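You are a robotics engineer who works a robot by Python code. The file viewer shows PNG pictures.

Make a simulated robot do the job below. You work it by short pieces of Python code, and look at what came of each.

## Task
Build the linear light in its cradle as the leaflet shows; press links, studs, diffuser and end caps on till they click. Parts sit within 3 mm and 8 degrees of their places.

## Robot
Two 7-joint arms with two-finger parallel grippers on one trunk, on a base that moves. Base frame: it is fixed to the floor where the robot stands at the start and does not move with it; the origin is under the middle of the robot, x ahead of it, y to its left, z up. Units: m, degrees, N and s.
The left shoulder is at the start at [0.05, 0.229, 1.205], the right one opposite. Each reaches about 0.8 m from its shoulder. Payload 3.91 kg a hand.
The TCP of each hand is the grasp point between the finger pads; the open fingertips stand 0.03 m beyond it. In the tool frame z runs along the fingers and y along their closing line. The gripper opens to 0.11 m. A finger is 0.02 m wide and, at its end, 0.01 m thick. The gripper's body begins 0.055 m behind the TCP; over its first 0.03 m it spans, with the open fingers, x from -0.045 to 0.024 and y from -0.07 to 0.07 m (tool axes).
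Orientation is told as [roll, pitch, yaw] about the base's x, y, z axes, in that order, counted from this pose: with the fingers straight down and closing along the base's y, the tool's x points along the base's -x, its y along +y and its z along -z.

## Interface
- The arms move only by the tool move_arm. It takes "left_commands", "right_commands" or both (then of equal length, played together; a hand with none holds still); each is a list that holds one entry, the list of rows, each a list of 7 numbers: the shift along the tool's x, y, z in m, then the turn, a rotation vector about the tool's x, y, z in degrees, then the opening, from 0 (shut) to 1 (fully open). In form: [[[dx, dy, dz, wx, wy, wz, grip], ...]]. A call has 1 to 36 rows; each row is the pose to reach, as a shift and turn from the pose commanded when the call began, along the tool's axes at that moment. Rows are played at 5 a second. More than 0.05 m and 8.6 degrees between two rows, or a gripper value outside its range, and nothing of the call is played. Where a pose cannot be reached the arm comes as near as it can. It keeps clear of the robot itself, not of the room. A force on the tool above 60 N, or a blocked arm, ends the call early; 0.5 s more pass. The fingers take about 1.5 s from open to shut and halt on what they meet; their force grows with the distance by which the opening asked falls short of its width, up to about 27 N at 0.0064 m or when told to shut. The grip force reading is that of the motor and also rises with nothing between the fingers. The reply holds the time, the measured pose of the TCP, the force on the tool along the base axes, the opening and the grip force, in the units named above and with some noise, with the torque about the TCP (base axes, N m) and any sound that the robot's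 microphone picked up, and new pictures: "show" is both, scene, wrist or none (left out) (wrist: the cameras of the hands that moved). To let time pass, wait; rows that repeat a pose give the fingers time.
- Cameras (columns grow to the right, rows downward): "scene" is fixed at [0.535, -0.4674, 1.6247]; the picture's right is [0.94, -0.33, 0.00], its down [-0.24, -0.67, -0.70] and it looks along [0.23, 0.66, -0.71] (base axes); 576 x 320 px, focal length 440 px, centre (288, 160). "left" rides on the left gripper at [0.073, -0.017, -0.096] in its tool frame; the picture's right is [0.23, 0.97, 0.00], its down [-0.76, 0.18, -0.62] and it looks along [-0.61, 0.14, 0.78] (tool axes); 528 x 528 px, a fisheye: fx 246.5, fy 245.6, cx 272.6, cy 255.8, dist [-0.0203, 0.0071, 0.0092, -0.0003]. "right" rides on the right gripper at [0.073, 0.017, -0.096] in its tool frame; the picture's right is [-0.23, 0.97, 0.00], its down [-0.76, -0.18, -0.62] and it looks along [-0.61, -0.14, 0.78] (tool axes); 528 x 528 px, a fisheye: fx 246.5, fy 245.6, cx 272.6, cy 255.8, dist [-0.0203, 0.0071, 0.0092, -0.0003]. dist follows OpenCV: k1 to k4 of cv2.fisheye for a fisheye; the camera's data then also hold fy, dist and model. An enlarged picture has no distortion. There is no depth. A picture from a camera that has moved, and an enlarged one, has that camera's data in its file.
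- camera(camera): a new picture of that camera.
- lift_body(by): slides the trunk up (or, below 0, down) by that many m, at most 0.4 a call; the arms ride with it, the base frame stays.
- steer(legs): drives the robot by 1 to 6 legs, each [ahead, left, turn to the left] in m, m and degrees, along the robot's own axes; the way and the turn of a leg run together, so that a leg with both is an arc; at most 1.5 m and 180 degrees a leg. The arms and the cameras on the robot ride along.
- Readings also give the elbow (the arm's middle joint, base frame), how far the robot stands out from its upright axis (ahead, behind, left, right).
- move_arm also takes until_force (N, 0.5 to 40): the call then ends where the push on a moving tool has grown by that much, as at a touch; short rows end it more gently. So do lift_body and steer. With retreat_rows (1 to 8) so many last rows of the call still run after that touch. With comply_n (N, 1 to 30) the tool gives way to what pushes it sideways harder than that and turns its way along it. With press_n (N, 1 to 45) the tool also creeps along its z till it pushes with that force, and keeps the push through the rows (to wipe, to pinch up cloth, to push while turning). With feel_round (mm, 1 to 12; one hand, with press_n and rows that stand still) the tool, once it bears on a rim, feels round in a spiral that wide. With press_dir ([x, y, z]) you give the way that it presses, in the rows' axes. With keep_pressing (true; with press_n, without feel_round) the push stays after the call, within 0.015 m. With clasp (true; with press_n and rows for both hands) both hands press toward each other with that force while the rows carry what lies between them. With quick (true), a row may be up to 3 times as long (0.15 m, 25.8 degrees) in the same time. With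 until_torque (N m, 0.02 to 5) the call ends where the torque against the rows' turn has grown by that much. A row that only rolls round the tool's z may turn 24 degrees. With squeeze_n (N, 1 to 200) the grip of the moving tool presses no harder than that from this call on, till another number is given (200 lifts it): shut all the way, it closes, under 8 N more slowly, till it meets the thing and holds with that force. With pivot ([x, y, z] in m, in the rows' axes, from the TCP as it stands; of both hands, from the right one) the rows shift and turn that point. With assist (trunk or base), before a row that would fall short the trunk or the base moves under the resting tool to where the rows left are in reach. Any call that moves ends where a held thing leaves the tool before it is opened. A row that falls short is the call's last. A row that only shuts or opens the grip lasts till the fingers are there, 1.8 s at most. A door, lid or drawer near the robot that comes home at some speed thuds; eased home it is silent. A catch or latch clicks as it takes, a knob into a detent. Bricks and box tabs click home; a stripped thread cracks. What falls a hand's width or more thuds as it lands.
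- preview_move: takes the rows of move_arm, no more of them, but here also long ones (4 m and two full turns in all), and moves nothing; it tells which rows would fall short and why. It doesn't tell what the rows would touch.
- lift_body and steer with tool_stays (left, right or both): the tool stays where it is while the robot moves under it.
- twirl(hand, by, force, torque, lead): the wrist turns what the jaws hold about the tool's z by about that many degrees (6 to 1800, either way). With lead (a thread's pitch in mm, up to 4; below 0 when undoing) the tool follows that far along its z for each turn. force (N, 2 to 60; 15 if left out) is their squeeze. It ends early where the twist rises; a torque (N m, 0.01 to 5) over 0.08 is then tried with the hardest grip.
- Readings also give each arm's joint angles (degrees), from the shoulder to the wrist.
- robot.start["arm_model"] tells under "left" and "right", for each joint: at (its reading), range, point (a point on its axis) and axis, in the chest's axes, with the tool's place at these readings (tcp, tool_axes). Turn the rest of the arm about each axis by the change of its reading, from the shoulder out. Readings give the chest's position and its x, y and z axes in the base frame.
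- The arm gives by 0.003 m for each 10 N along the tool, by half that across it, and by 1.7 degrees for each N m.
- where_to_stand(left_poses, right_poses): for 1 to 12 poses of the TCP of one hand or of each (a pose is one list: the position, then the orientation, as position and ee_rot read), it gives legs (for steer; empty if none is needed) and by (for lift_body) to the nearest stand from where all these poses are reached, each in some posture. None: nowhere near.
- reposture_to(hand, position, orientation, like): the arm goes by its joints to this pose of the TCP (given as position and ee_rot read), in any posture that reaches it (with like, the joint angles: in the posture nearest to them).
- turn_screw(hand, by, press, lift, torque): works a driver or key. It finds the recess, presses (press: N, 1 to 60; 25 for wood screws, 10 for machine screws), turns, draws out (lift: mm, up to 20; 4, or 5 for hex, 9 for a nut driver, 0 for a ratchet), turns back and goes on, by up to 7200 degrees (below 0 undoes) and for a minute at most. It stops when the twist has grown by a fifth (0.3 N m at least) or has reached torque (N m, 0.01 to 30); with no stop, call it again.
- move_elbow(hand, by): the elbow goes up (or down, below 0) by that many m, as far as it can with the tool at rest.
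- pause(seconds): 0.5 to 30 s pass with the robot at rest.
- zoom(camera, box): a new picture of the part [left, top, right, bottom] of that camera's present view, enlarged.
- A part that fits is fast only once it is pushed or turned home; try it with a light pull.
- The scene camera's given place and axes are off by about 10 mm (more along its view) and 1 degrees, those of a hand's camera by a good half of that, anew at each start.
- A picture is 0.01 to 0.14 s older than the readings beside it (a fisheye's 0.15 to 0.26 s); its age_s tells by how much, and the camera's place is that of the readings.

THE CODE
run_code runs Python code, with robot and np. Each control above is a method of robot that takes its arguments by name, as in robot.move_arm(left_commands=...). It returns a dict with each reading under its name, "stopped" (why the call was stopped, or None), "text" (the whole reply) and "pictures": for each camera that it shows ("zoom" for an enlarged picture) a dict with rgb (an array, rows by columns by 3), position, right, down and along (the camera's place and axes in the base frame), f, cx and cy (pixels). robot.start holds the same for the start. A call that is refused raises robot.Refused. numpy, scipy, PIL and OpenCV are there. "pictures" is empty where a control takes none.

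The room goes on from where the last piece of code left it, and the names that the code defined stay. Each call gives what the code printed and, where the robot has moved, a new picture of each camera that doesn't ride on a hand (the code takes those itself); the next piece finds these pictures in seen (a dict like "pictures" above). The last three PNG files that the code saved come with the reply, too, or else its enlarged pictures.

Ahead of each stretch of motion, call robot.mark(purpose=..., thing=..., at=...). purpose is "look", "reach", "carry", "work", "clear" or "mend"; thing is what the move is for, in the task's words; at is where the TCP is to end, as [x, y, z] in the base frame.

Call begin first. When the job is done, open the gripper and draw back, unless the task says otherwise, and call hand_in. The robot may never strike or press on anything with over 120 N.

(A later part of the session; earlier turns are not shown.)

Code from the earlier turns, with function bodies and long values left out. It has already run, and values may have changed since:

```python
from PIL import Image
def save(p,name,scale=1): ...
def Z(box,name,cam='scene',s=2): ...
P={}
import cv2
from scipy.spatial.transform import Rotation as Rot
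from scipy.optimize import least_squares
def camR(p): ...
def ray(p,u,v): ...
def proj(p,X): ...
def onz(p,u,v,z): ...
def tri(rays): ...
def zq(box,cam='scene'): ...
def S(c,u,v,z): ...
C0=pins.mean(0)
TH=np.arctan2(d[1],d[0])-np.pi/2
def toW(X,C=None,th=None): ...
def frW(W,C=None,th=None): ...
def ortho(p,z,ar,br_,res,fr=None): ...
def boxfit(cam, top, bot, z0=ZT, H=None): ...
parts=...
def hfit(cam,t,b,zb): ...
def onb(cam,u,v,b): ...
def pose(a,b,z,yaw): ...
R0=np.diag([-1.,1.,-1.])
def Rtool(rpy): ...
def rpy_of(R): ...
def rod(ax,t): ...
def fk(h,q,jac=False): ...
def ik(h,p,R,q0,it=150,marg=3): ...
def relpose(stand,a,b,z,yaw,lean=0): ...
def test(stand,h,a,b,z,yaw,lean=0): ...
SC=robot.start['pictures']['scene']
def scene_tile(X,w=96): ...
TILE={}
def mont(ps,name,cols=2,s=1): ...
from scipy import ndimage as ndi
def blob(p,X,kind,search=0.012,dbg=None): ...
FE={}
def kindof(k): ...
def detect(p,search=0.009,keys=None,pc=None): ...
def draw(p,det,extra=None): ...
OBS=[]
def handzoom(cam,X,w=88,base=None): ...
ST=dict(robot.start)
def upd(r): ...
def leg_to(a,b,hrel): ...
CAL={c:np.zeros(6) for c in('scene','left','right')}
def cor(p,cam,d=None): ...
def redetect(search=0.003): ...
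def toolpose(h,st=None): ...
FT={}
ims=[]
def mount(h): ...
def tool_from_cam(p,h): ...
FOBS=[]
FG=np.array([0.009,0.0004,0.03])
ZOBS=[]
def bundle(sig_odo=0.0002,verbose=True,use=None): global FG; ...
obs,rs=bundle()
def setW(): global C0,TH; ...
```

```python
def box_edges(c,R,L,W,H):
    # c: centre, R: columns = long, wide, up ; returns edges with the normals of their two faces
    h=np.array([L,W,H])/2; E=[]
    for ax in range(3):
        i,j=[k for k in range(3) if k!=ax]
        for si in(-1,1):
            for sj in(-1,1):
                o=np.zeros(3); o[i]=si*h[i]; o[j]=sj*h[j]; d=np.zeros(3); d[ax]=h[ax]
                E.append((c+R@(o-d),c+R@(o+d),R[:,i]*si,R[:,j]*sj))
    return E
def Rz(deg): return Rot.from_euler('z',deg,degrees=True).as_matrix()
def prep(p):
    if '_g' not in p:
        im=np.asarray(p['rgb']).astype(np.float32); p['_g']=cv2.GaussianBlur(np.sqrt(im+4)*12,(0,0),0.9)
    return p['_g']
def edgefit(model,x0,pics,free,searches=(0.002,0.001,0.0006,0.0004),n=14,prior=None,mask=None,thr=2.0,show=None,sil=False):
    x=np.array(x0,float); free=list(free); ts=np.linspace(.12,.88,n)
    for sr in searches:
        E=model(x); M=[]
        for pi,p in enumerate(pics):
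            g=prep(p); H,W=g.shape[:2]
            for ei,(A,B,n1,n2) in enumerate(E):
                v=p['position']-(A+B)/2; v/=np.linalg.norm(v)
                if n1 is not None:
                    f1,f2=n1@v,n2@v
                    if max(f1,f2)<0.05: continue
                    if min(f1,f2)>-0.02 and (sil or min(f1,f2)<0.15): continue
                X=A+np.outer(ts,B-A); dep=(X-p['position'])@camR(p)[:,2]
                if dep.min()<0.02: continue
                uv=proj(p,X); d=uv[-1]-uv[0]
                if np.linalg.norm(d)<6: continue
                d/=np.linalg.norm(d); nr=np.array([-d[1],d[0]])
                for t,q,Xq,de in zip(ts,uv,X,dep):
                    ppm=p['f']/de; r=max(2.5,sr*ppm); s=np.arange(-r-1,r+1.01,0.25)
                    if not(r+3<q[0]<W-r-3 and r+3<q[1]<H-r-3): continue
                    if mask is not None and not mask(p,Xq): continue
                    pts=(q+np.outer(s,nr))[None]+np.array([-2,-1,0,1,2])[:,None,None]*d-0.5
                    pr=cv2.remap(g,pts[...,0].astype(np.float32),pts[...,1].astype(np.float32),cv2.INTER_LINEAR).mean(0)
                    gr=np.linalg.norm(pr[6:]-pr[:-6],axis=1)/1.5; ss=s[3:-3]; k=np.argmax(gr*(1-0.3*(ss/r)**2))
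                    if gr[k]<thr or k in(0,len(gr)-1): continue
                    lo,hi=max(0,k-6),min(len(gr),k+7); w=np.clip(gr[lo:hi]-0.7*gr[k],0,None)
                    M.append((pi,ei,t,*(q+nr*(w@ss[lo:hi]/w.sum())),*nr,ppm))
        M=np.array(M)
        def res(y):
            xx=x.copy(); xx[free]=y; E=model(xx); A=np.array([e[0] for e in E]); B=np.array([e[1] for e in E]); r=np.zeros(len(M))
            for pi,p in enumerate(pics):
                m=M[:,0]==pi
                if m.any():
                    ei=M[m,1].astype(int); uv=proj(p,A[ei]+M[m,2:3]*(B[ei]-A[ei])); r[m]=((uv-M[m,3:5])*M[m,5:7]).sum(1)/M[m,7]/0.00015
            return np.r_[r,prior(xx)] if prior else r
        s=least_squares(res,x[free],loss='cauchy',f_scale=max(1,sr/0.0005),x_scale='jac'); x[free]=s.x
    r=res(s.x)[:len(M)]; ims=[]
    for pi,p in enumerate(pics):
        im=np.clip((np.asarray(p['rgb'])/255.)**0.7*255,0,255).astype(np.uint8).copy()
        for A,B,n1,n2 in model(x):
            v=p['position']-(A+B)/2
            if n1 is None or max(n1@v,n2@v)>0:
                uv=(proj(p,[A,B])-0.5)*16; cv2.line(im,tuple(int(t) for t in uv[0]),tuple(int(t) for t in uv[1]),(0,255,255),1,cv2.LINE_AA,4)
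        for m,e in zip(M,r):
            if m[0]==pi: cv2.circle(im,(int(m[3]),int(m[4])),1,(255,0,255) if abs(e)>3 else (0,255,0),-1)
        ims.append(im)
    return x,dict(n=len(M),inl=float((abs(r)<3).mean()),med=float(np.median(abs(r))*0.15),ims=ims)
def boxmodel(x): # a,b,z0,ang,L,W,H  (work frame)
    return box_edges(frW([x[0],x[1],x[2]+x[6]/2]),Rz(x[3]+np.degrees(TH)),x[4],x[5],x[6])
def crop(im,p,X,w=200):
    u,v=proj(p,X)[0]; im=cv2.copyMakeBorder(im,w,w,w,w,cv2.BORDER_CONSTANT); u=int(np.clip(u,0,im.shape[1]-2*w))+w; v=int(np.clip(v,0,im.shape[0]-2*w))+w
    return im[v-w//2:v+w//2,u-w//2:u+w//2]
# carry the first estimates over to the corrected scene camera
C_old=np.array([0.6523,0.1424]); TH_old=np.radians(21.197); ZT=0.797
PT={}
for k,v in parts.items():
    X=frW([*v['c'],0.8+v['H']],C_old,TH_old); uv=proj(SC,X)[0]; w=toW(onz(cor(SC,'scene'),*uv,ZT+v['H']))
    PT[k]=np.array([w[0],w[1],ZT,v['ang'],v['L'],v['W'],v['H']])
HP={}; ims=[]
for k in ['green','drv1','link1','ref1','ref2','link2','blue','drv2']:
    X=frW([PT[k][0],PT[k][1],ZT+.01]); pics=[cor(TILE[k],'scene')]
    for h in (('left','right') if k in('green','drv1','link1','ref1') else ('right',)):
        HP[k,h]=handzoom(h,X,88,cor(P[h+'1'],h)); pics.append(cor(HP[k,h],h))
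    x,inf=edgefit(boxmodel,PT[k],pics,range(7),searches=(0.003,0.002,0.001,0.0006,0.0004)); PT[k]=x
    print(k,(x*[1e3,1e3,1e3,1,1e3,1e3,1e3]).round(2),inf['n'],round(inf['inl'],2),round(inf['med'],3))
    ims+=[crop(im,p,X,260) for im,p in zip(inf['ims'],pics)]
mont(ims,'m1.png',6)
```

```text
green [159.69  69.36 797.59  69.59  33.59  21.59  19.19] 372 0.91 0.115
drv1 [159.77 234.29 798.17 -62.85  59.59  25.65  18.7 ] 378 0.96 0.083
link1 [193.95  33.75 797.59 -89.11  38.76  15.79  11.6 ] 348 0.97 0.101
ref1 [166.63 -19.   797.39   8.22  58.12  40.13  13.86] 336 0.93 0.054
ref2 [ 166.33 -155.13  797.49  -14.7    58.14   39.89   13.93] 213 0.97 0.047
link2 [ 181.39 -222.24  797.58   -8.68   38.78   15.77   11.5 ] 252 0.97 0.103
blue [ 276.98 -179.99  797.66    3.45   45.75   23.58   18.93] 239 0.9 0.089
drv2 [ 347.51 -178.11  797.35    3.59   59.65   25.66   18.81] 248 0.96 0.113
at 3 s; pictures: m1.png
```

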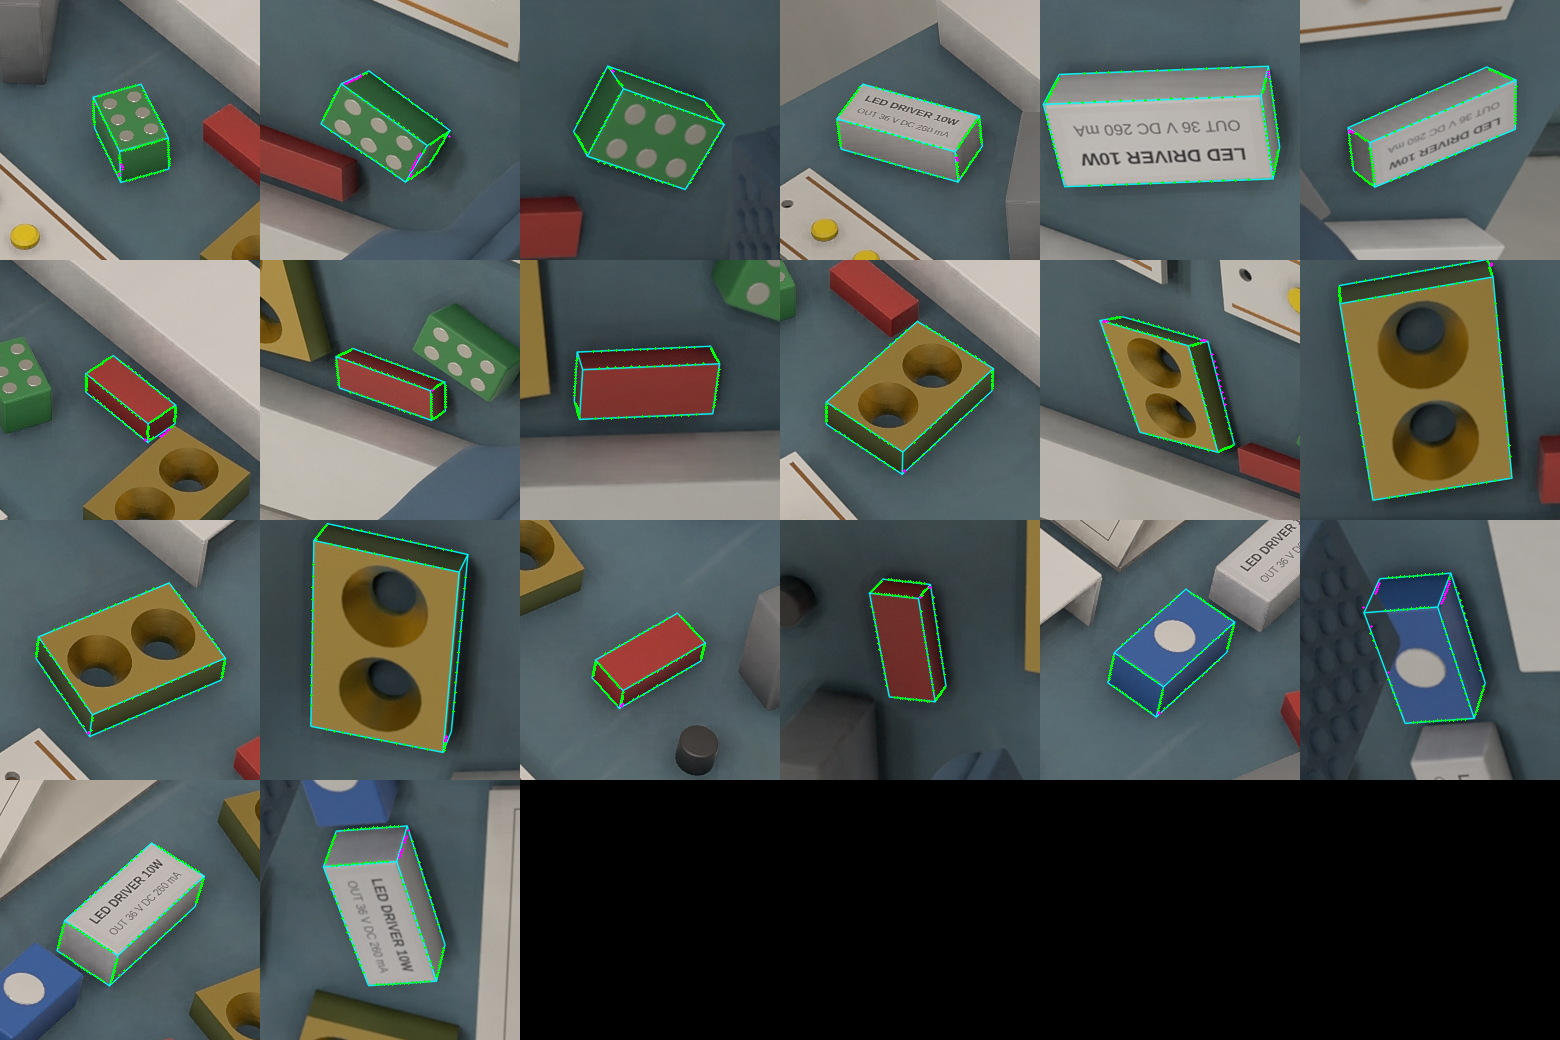

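```python
ZT=0.7974
HPI=[cor(TILE['h%d'%i],'scene') for i in (0,2,4,6,8)]
for h,bs in (('left',(.19,.10)),('right',(.1,.03,-.05,-.13,-.2))):
    for b in bs: HPI.append(cor(handzoom(h,frW([0,b,.82]),88,cor(P[h+'1'],h)),h))
def wbox(a,b,z0,z1,la,lb): return box_edges(frW([a,b,(z0+z1)/2]),Rz(np.degrees(TH)),la,lb,z1-z0)
def ortho_w(p,z,ar,br_,res): return ortho(p,z,ar,br_,res)
mont([np.clip((np.asarray(p['rgb'])/255.)**0.6*255,0,255) for p in HPI[5:]],'m1.png',3)
def tp(k,uv1,uv2):
    pass
for k in ['ref3','ref4','link3','cap1','cap2']:
    x0=PT[k].copy(); x0[2]=ZT; pics=[cor(TILE[k],'scene')]
    if k[:3]=='ref': x0[4:]=PT['ref1'][4:]; free=[0,1,3]
    elif k[:4]=='link': x0[4:]=PT['link1'][4:]; free=[0,1,3]
    else:
        free=[0,1,3,4,5,6]; pics.append(cor(handzoom('right',frW([x0[0],x0[1],ZT+.025]),88,cor(P['right1'],'right')),'right'))
    x,inf=edgefit(boxmodel,x0,pics,free,searches=(0.003,0.002,0.001,0.0006,0.0004)); PT[k]=x
    print(k,(x*[1e3,1e3,1e3,1,1e3,1e3,1e3]).round(2),inf['n'],round(inf['inl'],2),round(inf['med'],3))
    HP[k]=[crop(im,p,frW([x[0],x[1],ZT+x[6]/2]),320) for im,p in zip(inf['ims'],pics)]
mont(sum([HP[k] for k in ['ref3','ref4','link3','cap1','cap2']],[]),'m2.png',4)
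```

```text
ref3 [ 352.49 -250.34  797.4   -16.87   58.12   40.13   13.86] 113 0.99 0.04
ref4 [ 430.01 -200.12  797.4    66.27   58.12   40.13   13.86] 114 0.98 0.033
link3 [ 291.3  -243.92  797.4    62.19   38.76   15.79   11.6 ] 94 0.87 0.071
cap1 [169.21 150.17 797.4   44.74  57.49  19.45  48.04] 173 0.91 0.109
cap2 [ 230.9  -262.21  797.4   -15.96   57.38   19.17   48.18] 246 0.85 0.135
at 3 s; pictures: m1.png, m2.png
```

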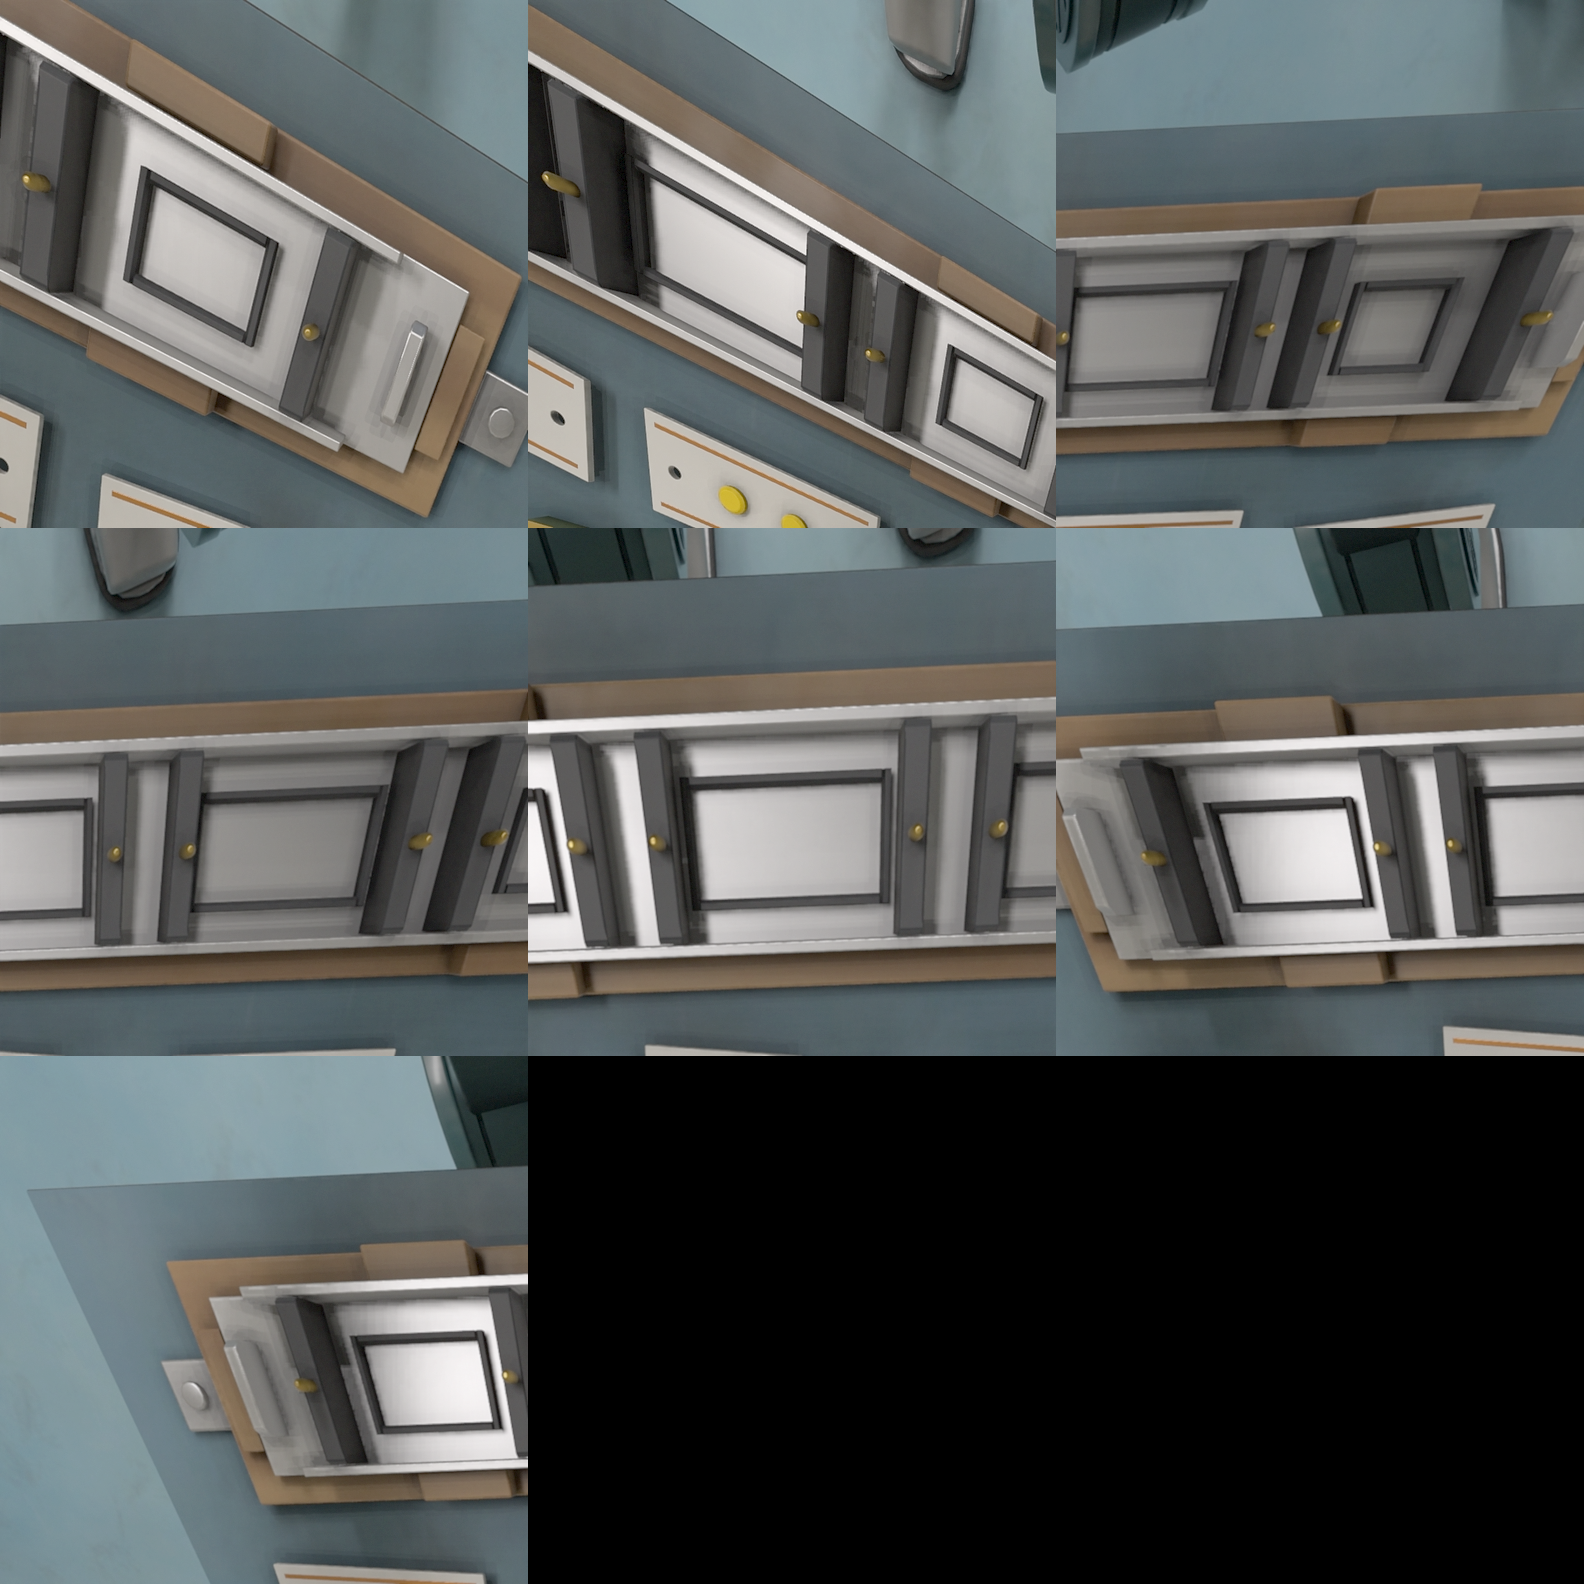

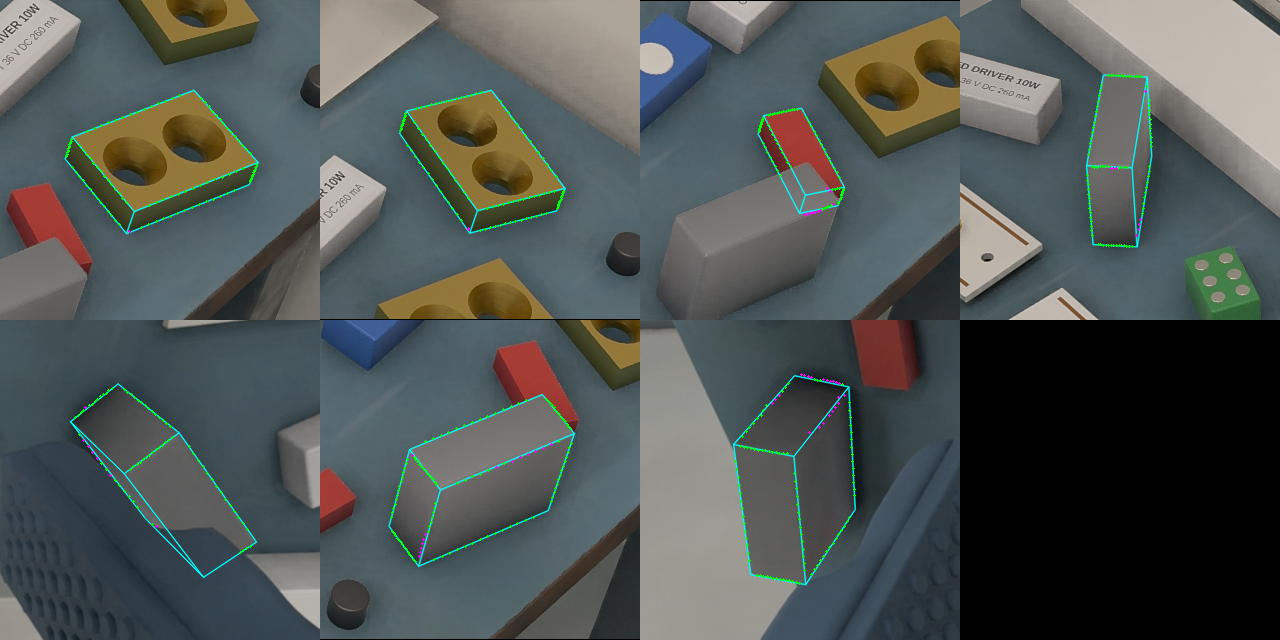

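```python
def T2(*ob):
    X,e=tri([ray(p,u,v) for p,u,v in ob]); return (toW(X)*1e3).round(1),round(max(e)*1e3,2)
S1=cor(P['S1'],'scene'); S3=cor(P['S3'],'scene'); L0=HPI[5]; Rr=HPI[11]; R4=HPI[10]; R3=HPI[9]
print('floor NL',T2((S1,105,137.5),(L0,468,291)))
print('floor NR',T2((S3,290.5,283),(Rr,210,1297-1056)),'FR',T2((S3,386,205),(Rr,275,1474-1056)))
print('wall NR top outer',T2((S3,254.5,227),(Rr,241,1287-1056)))
print('wall NL top outer',T2((S1,126.5,140),(L0,401,254)))
def mod(x):
    zf,zw,wi,wo,hl=x; E=[]
    for s in(-1,1):
        for b0,b1 in((-.21,-.1),(-.1,0),(0,.1),(.1,.21)):
            for a in(wi,wo): E.append((frW([s*a,b0,zw]),frW([s*a,b1,zw]),None,None))
    return E
x,inf=edgefit(mod,[.806,.8235,.026,.028,.215],HPI,[1,2,3],searches=(0.0009,0.0007,0.0005,0.0004)); print('walls',x,inf['inl'],inf['med']); ims=[inf['ims'][5],inf['ims'][9]]
PB=np.array([.1975,.1175,.0925,.0125,-.0125,-.0925,-.1175,-.1975])
def mod(x):
    return [(frW([-.018,b+s*x[1]/2,x[0]]),frW([.018,b+s*x[1]/2,x[0]]),None,None) for b in PB for s in(-1,1)]
x,inf=edgefit(mod,[.829,.008],HPI,[0,1],searches=(0.002,0.001,0.0006,0.0004)); print('ribs',x,inf['inl'],inf['med']); ims.append(inf['ims'][5]); ims.append(inf['ims'][9])
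mont(ims,'m1.png',2,1.3)
ims=[]
for p,b in((L0,.1575),(HPI[8],.0525),(R3,-.0525),(R4,-.1575)):
    im=ortho(p,.806,(-.03,.03),(b-.04,b+.04),0.0001); im=np.clip((im/255.)**0.6*255,0,255).astype(np.uint8)
    for t in range(0,800,50): cv2.line(im,(t,295),(t,305),(255,0,0),1)
    for t in range(0,600,50): cv2.line(im,(395,t),(405,t),(255,0,0),1)
    ims.append(im)
mont(ims,'m2.png',2)
```

```text
floor NL (array([-28.9, 237.3, 810.9]), 0.05)
floor NR (array([ -28.9, -237.9,  809.5]), 0.26) FR (array([  28.5, -238.4,  809. ]), 0.07)
wall NR top outer (array([ -29. , -215.1,  826.7]), 0.09)
wall NL top outer (array([-28.5, 215.1, 826.8]), 0.06)
walls [0.806  0.8231 0.0268 0.0277 0.215 ] 0.49214659685863876 0.5099934545989253
ribs [0.8315 0.0079] 0.8322851153039832 0.16013709015873592
at 3 s; pictures: m1.png, m2.png
```

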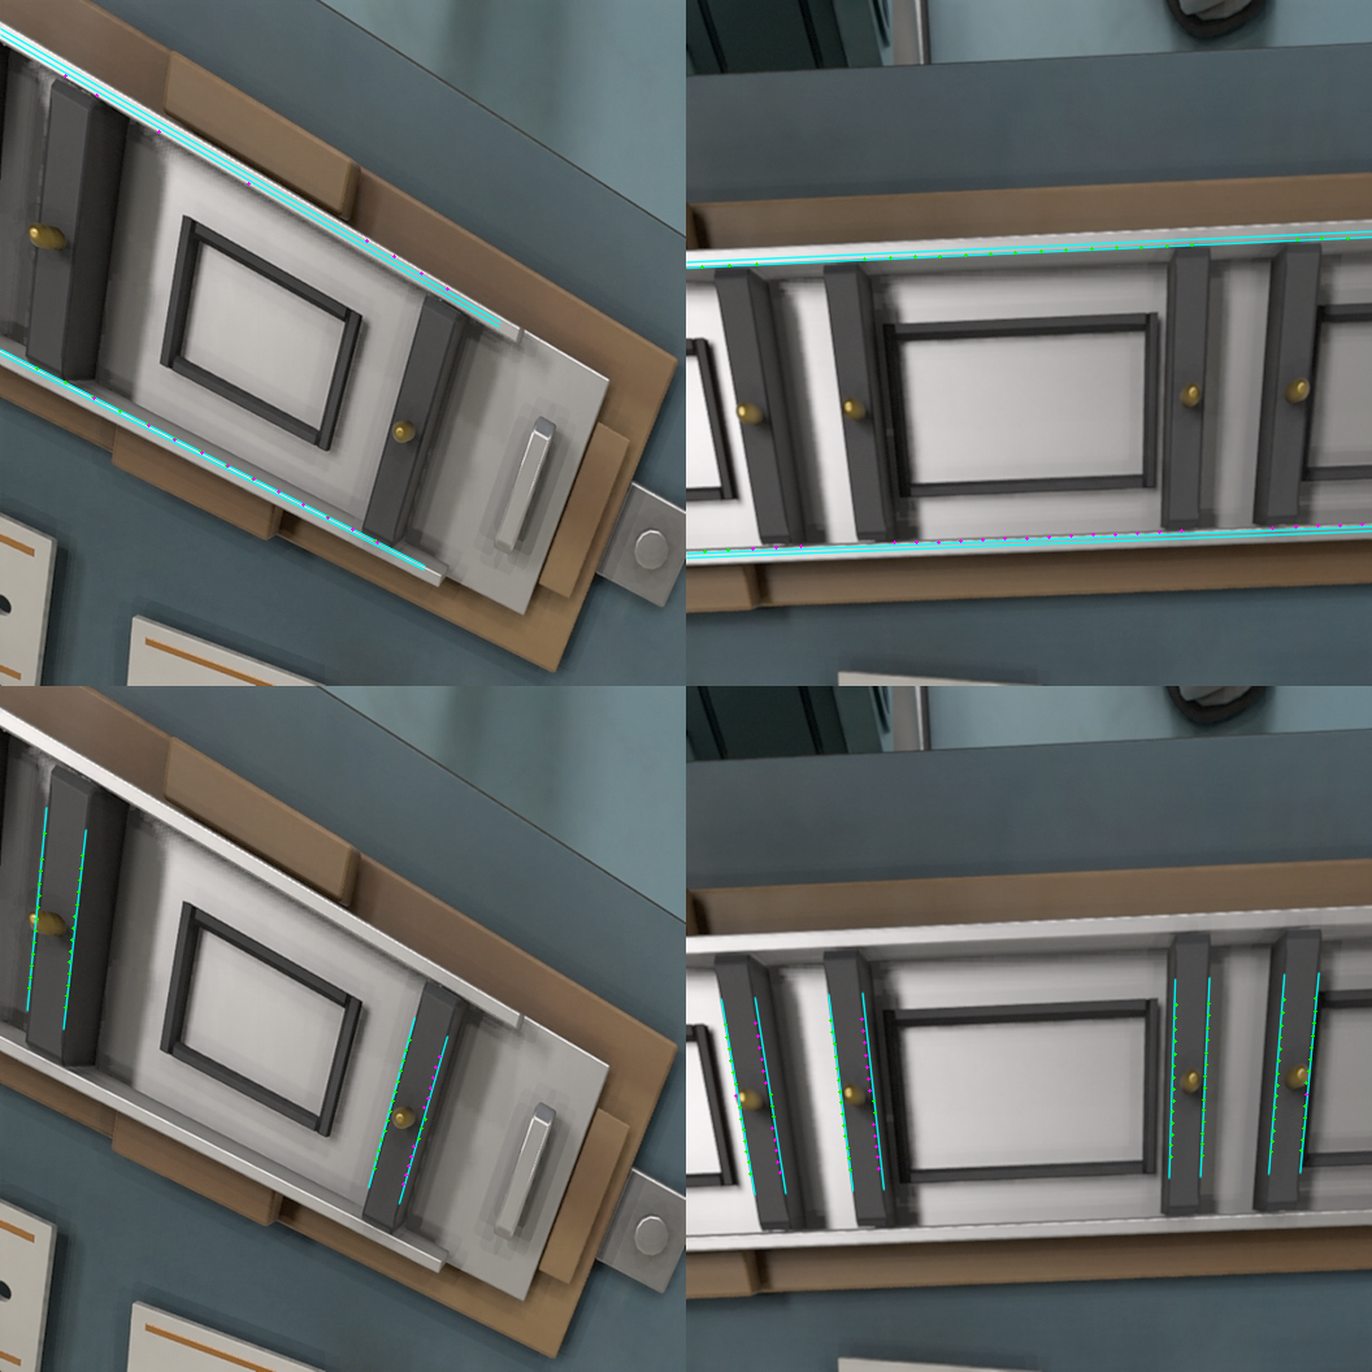

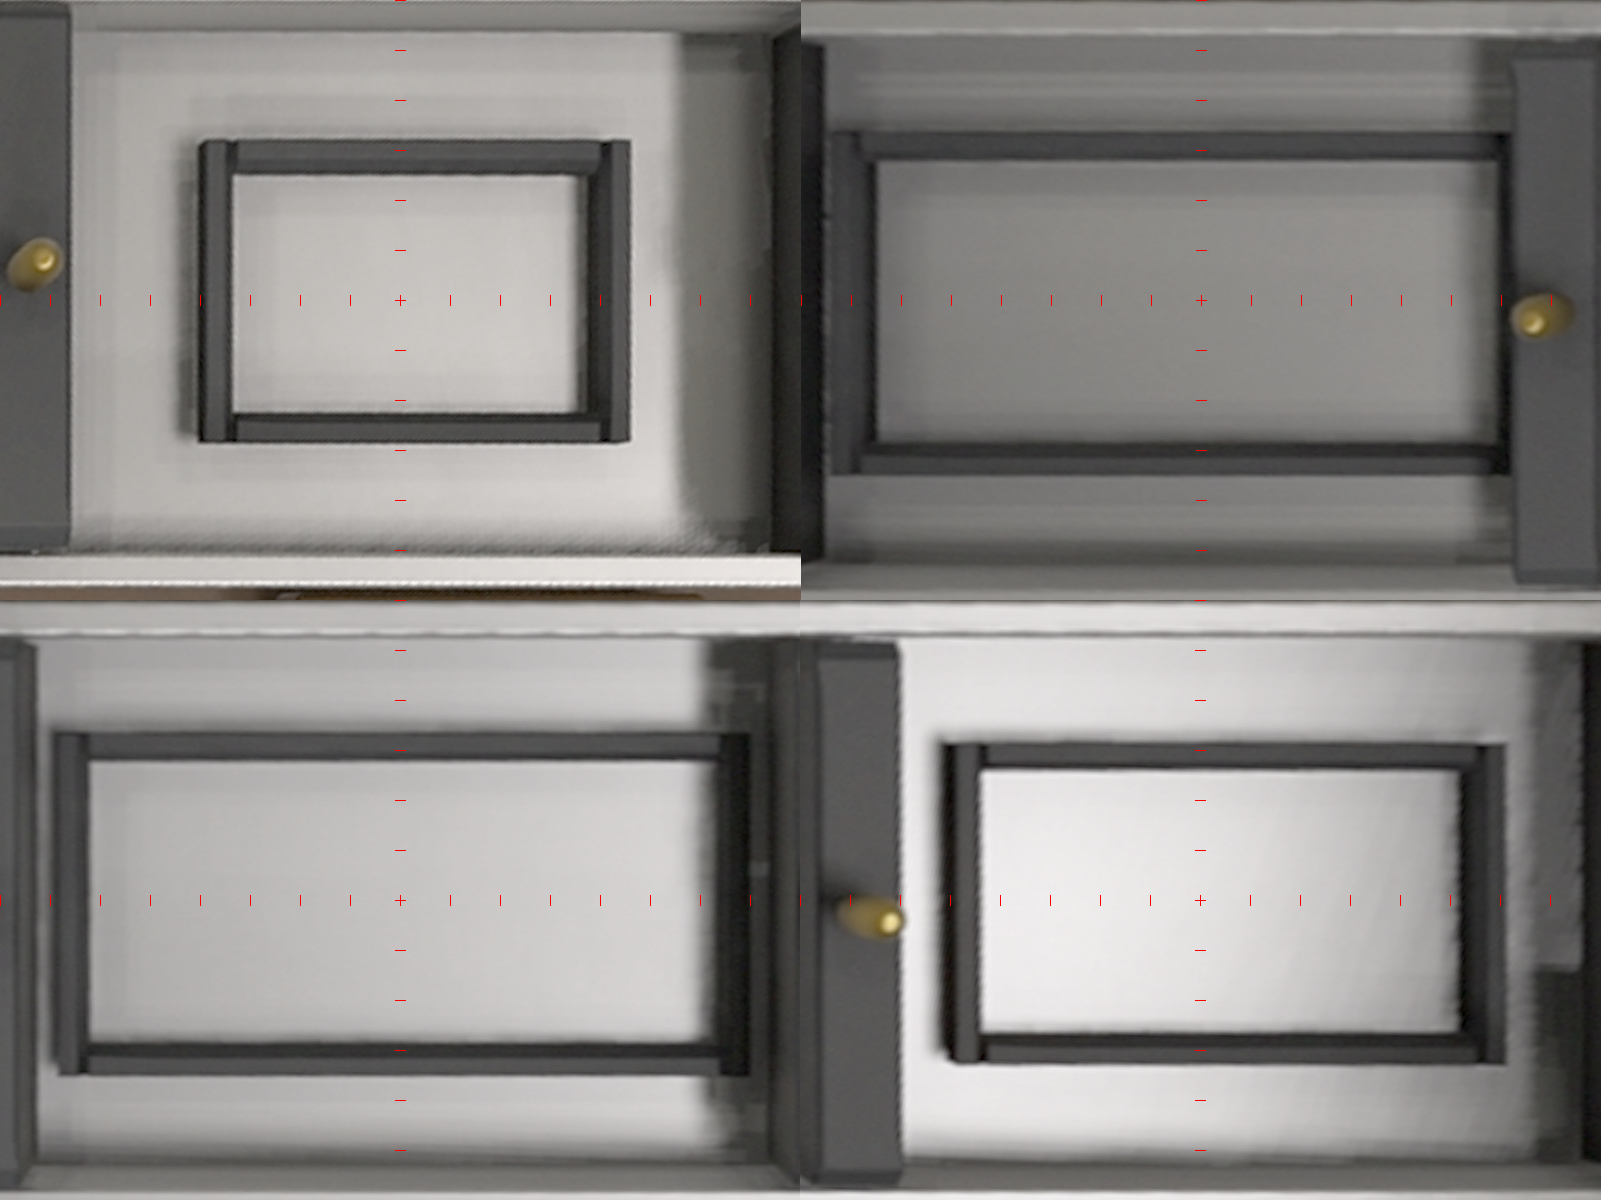

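```python
ZF=0.8095; ZRIB=0.8315
p,R=tool_from_cam(P['right1'],'right')
z=cor(scene_tile(p+R@np.array([0,0,-0.03]),170),'scene'); im=np.clip((np.asarray(z['rgb'])/255.)**0.6*255,0,255).astype(np.uint8); im=cv2.resize(im,None,fx=2.5,fy=2.5,interpolation=cv2.INTER_CUBIC)
for s in(-1,1):
  for zz in np.arange(.03,-.06,-.01):
    for y in(.055,.065,.075):
        u,v=proj(z,p+R@np.array([.01,s*y,zz]))[0]*2.5; cv2.circle(im,(int(u),int(v)),2,(255,0,255),-1)
Image.fromarray(im).save('m1.png')
x0=PT['diff'].copy(); pics=[cor(TILE['diffA'],'scene'),cor(TILE['diffB'],'scene')]+[cor(handzoom('right',frW([.24,b,.81]),110,cor(P['right1'],'right')),'right') for b in(-.12,0)]+[cor(handzoom('left',frW([.24,b,.81]),110,cor(P['left1'],'left')),'left') for b in(.25,0)]
def diffmodel(x):
    E=[]
    for A,B,n1,n2 in boxmodel(x):
        L=np.linalg.norm(A-B)
        if L>0.2: E+=[(A+(B-A)*i/6,A+(B-A)*(i+1)/6,n1,n2) for i in range(6)]
        elif not(abs(A[2]-B[2])<1e-6 and A[2]<x[2]+.001): E.append((A,B,n1,n2))
    return E
x,inf=edgefit(diffmodel,[x0[0]-.002,x0[1],ZT,90,.43,.061,.028],pics,[0,1,3,4,5,6],searches=(0.004,0.002,0.001,0.0006,0.0004)); PT['diff']=x
print((x*[1e3,1e3,1e3,1,1e3,1e3,1e3]).round(2),inf['n'],round(inf['inl'],2),round(inf['med'],3))
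mont([cv2.copyMakeBorder(i,0,528-i.shape[0],0,576-i.shape[1],0) for i in inf['ims']],'m2.png',3)
Sx=cor(P['S7'],'scene'); print('leaflet',toW(onz(Sx,655/2,618/2,ZT+.002)),toW(onz(Sx,293/2,345/2,ZT+.002)))
```

```text
[243.13  69.67 797.4   90.02 429.97  57.88  29.15] 675 0.97 0.076
leaflet [ 0.3021 -0.1312  0.7994] [0.3029 0.289  0.7994]
at 3 s; pictures: m1.png, m2.png
```

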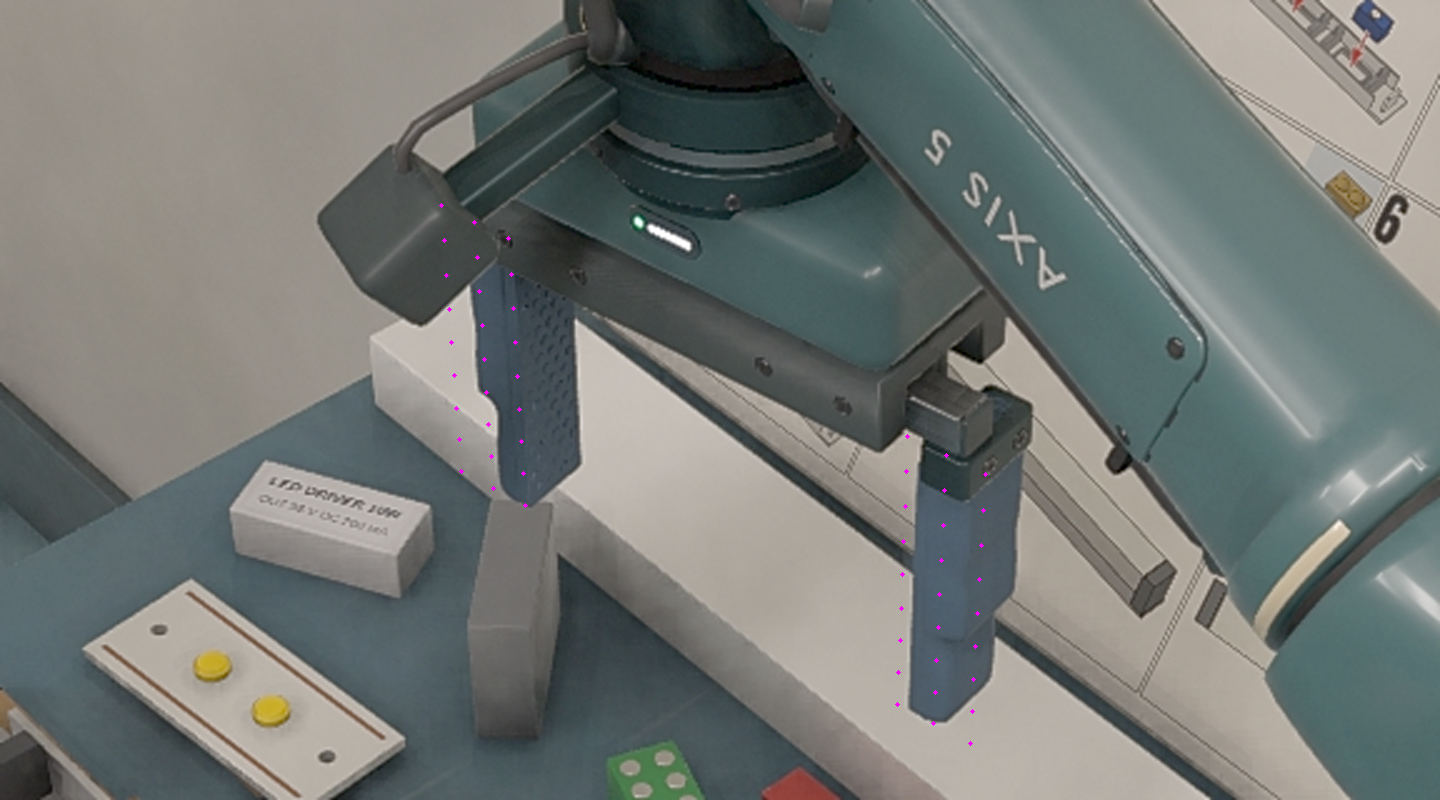

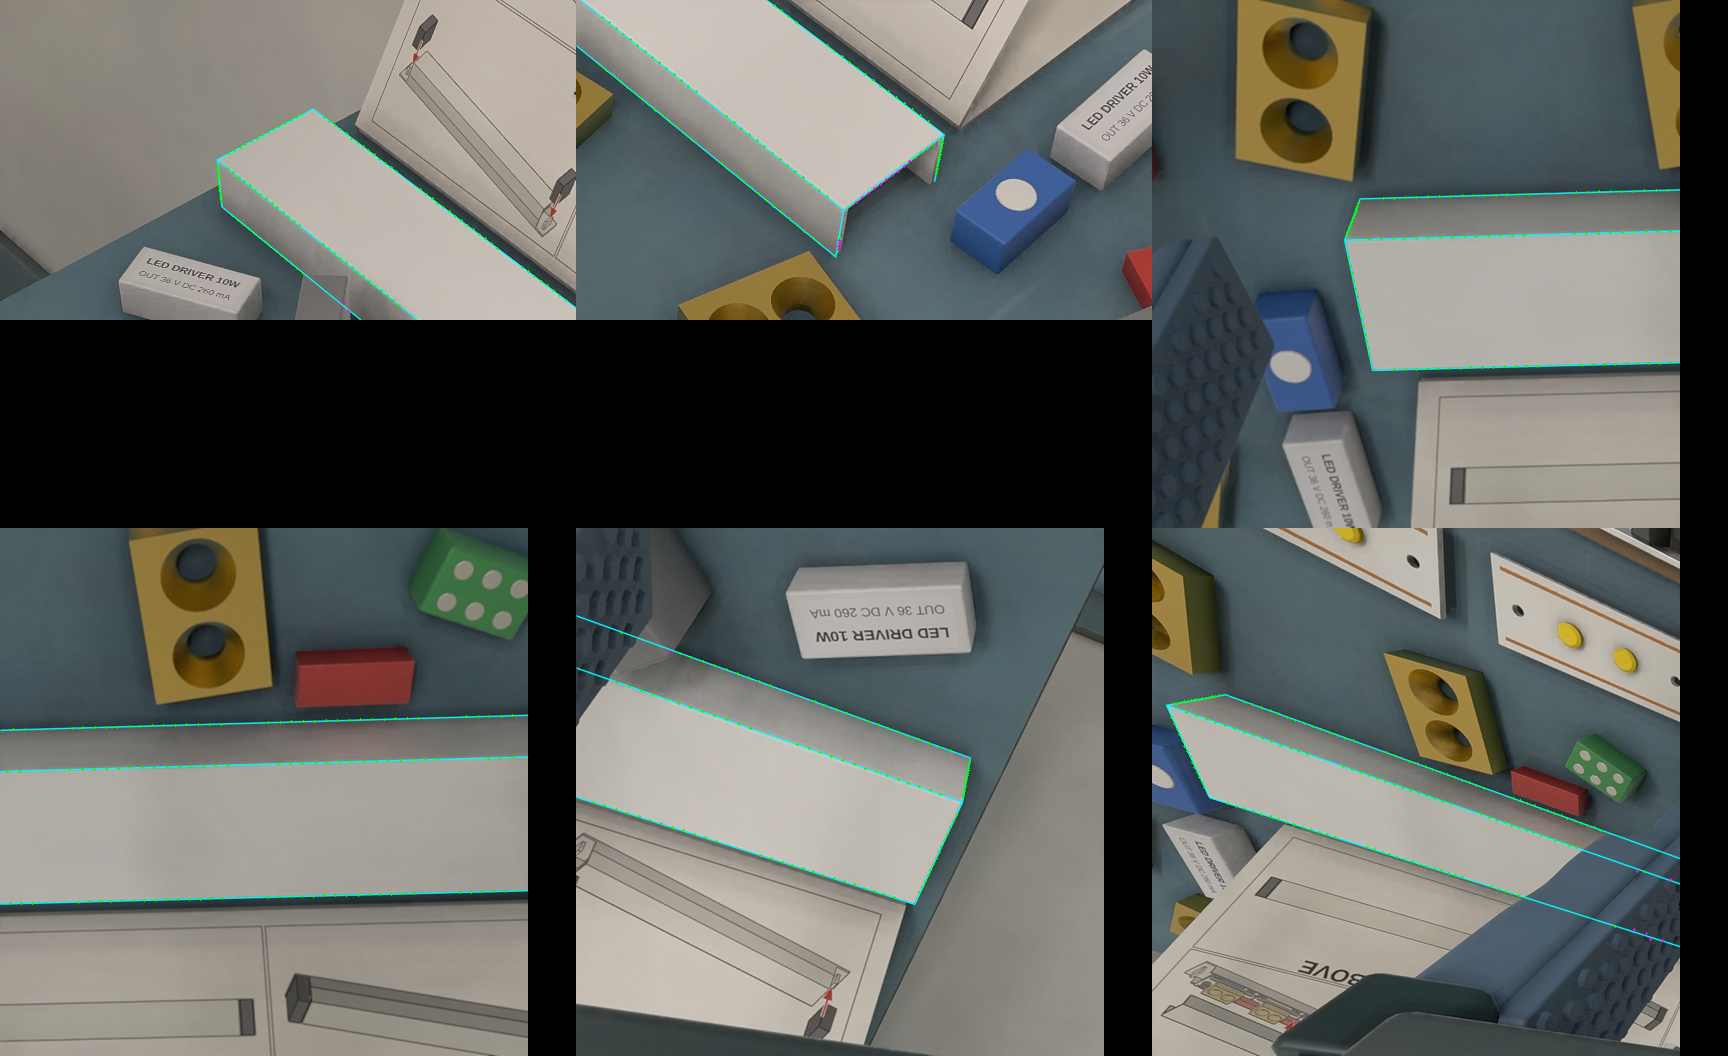

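```python
from scipy.spatial.transform import Slerp
def WP(a,b,z,yaw,lean=0.):
    return frW([a,b,z]),Rtool([0,-lean,yaw+np.degrees(TH)])
def meas(h):
    p=robot.camera(camera=h)['pictures'][h]; P[h]=p; return tool_from_cam(p,h)
def wstr(p,R):
    w=toW(p); e=Rot.from_matrix(Rz(-np.degrees(TH))@R@R0.T).as_euler('xyz',degrees=True); return 'a %.2f b %.2f z %.2f rpy %.2f %.2f %.2f'%(*(w*1e3),*e)
CMD={h:[*meas(h),1.0] for h in('left','right')}
def dense(h,wps,rnd=0.012):
    # wps: list of (p,R,grip[,speed factor]); returns time stamps and poses with rounded corners
    p0,R0_,g0=CMD[h]; pts=[(p0,R0_,g0,1)]+[tuple(w)+(1,)*(4-len(w)) for w in wps]; T=[0]
    for A,B in zip(pts[:-1],pts[1:]):
        ang=np.degrees(Rot.from_matrix(A[1].T@B[1]).magnitude())
        T.append(T[-1]+max(np.linalg.norm(B[0]-A[0])/(0.2*B[3]),ang/38.,abs(B[2]-A[2])/0.7,0.05))
    T=np.array(T); dt=0.01; pad=0.18; t=np.arange(-pad*1.5,T[-1]+pad*1.5+dt,dt); tc=np.clip(t,0,T[-1])
    pos=np.stack([np.interp(tc,T,[w[0][i] for w in pts]) for i in range(3)],1); g=np.interp(tc,T,[w[2] for w in pts])
    q=Slerp(T,Rot.from_matrix(np.array([w[1] for w in pts])))(tc).as_quat()
    for i in range(1,len(q)):
        if q[i]@q[i-1]<0: q[i]*=-1
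    sm=lambda x:ndi.uniform_filter1d(x,int(2*pad/dt)+1,axis=0,mode='nearest')
    k=int(pad*.5/dt); return sm(pos)[k:-k or None],sm(q)[k:-k or None],sm(g)[k:-k or None],(len(t)-2*k)*dt,pts[-1]
def rows_for(h,D,n):
    pos,q,g,_,last=D; p0,Rc,_=CMD[h]; idx=np.round(np.linspace(0,len(pos)-1,n+1)[1:]).astype(int); rows=[]
    for j,i in enumerate(idx):
        p,R,gg=(pos[i],Rot.from_quat(q[i]).as_matrix(),g[i]) if j<n-1 else last[:3]
        rows.append([float(x) for x in np.r_[Rc.T@(p-p0),Rot.from_matrix(Rc.T@R).as_rotvec(degrees=True),np.clip(gg,0,1)]])
    return rows
def plan(left=None,right=None,hold=0):
    D={h:dense(h,w) for h,w in(('left',left),('right',right)) if w}
    n=int(np.ceil(max(d[3] for d in D.values())/0.2)); kw={}
    for h,d in D.items():
        m=int(np.ceil(d[3]/0.2)); m=n if m>0.6*n else m
        rr=rows_for(h,d,m); kw[h+'_commands']=[rr+[rr[-1]]*(n-m+hold)]
    return kw,D
def brief(r,hs):
    for h in hs:
        F=np.array(r[h+'_wrist_force']); print(h,'F(a,b,z)',(Rz(-np.degrees(TH))@F).round(1),'T',r[h+'_torque'],'open',r[h+'_opening'],'grip',r[h+'_grip_force'],'q',r[h+'_joint angles'])
    known=('t:','left_','right_','trunk travel','robot x','stands out','chest ')
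    ex=[l for l in r['text'].split('\n') if not l.startswith(known)]
    print('t',r['t'],'stopped',r['stopped'],ex,'chest z',r['chest position'][2])
def go(left=None,right=None,hold=0,**opt):
    kw,D=plan(left,right,hold); r=upd(robot.move_arm(**kw,**opt)); brief(r,D)
    for h,d in D.items():
        p,R=meas(h)
        if r['stopped'] is None and 'press_n' not in opt: CMD[h]=list(d[4][:3])
        else: CMD[h]=[p,R,d[4][2]]
        print('  ',h,wstr(p,R),'| off cmd mm',(Rz(-np.degrees(TH))@(p-CMD[h][0])*1e3).round(2),'rows',len(kw[h+'_commands'][0]))
    return r
def pre(left=None,right=None):
    kw,D=plan(left,right); print(len(list(kw.values())[0][0]),robot.preview_move(**kw)['text'])
def mark(purpose,thing,p): robot.mark(purpose=purpose,thing=thing,at=[float(x) for x in p])
G=lambda w:w/0.11
g=PT['green']; bl=PT['blue']
wl=[(*WP(g[0]-.01,g[1]+.02,.93,g[3]-10),G(.04)),(*WP(g[0],g[1],.875,g[3]),G(.033))]
wr=[(*WP(bl[0]-.03,bl[1],.96,bl[3]),G(.045)),(*WP(bl[0],bl[1],.90,bl[3]),G(.034))]
pre(wl,wr)
```

```text
10 every row is in reach
at 3 s; pictures: scene
```

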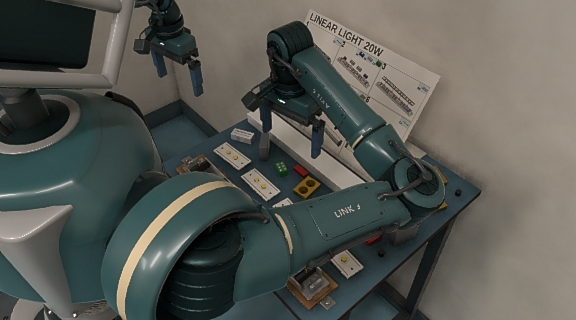

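```python
mark('reach','green terminal block (left), blue sensor (right)',wl[-1][0])
r=go(wl,wr)
EP=2
def collect(h,bs=None,keys=None,w=110,pts=None):
    global EP
    EP+=1; base=cor(P[h],h); ims=[]
    for X in pts:
        p=handzoom(h,X,w,base); d=detect(p,0.003,keys,pc=cor(p,h)); OBS.append((h,EP,p,d)); ims.append(draw(p,d))
    return ims
ims=collect('left',pts=[FE['led2a'],FE['led1b'],FE['pin3'],FE['pin1']],w=130)
zl=handzoom('left',frW([g[0],g[1],.825]),130,cor(P['left'],'left')); zr=handzoom('right',frW([bl[0],bl[1],.835]),130,cor(P['right'],'right'))
for k,z,h in(('green',zl,'left'),('blue',zr,'right')):
    x,inf=edgefit(boxmodel,PT[k],[cor(z,h)],[0,1,3]); print(k,((x-PT[k])*[1e3,1e3,1e3,1,1e3,1e3,1e3]).round(2),inf['inl'],inf['med']); ims.append(inf['ims'][0])
mont(ims,'m1.png',3); mont([P['left'],P['right']],'m2.png',2,1.4)
```

```text
left F(a,b,z) [-0.5  0.7  0.8] T [-0.01, -0.02, 0.0] open 0.0329 grip 0.0 q [77.1, 13.0, -96.6, 73.8, -99.5, 77.8, -59.3]
right F(a,b,z) [ 0.5 -0.2  0.1] T [0.0, 0.0, 0.02] open 0.0336 grip 0.0 q [72.1, 34.1, -80.4, 68.1, -103.7, 83.9, -138.9]
t 5.5 stopped None ["left joints allow a turn about the tool's z of: [110.0, -230.0]", "right joints allow a turn about the tool's z of: [330.0, -30.0]"] chest z 1.2051
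   left a 159.97 b 70.50 z 875.48 rpy 0.30 -0.07 69.21 | off cmd mm [0.28 1.14 0.48] rows 10
   right a 276.07 b -180.70 z 898.03 rpy -0.14 -0.07 3.65 | off cmd mm [-0.91 -0.71 -1.97] rows 10
green [-1.4   1.6   0.    1.04  0.    0.    0.  ] 1.0 0.0904577060227916
blue [-2.47  0.2   0.   -1.09  0.    0.    0.  ] 1.0 0.09267550887839338
at 6 s; pictures: scene, m1.png, m2.png
```

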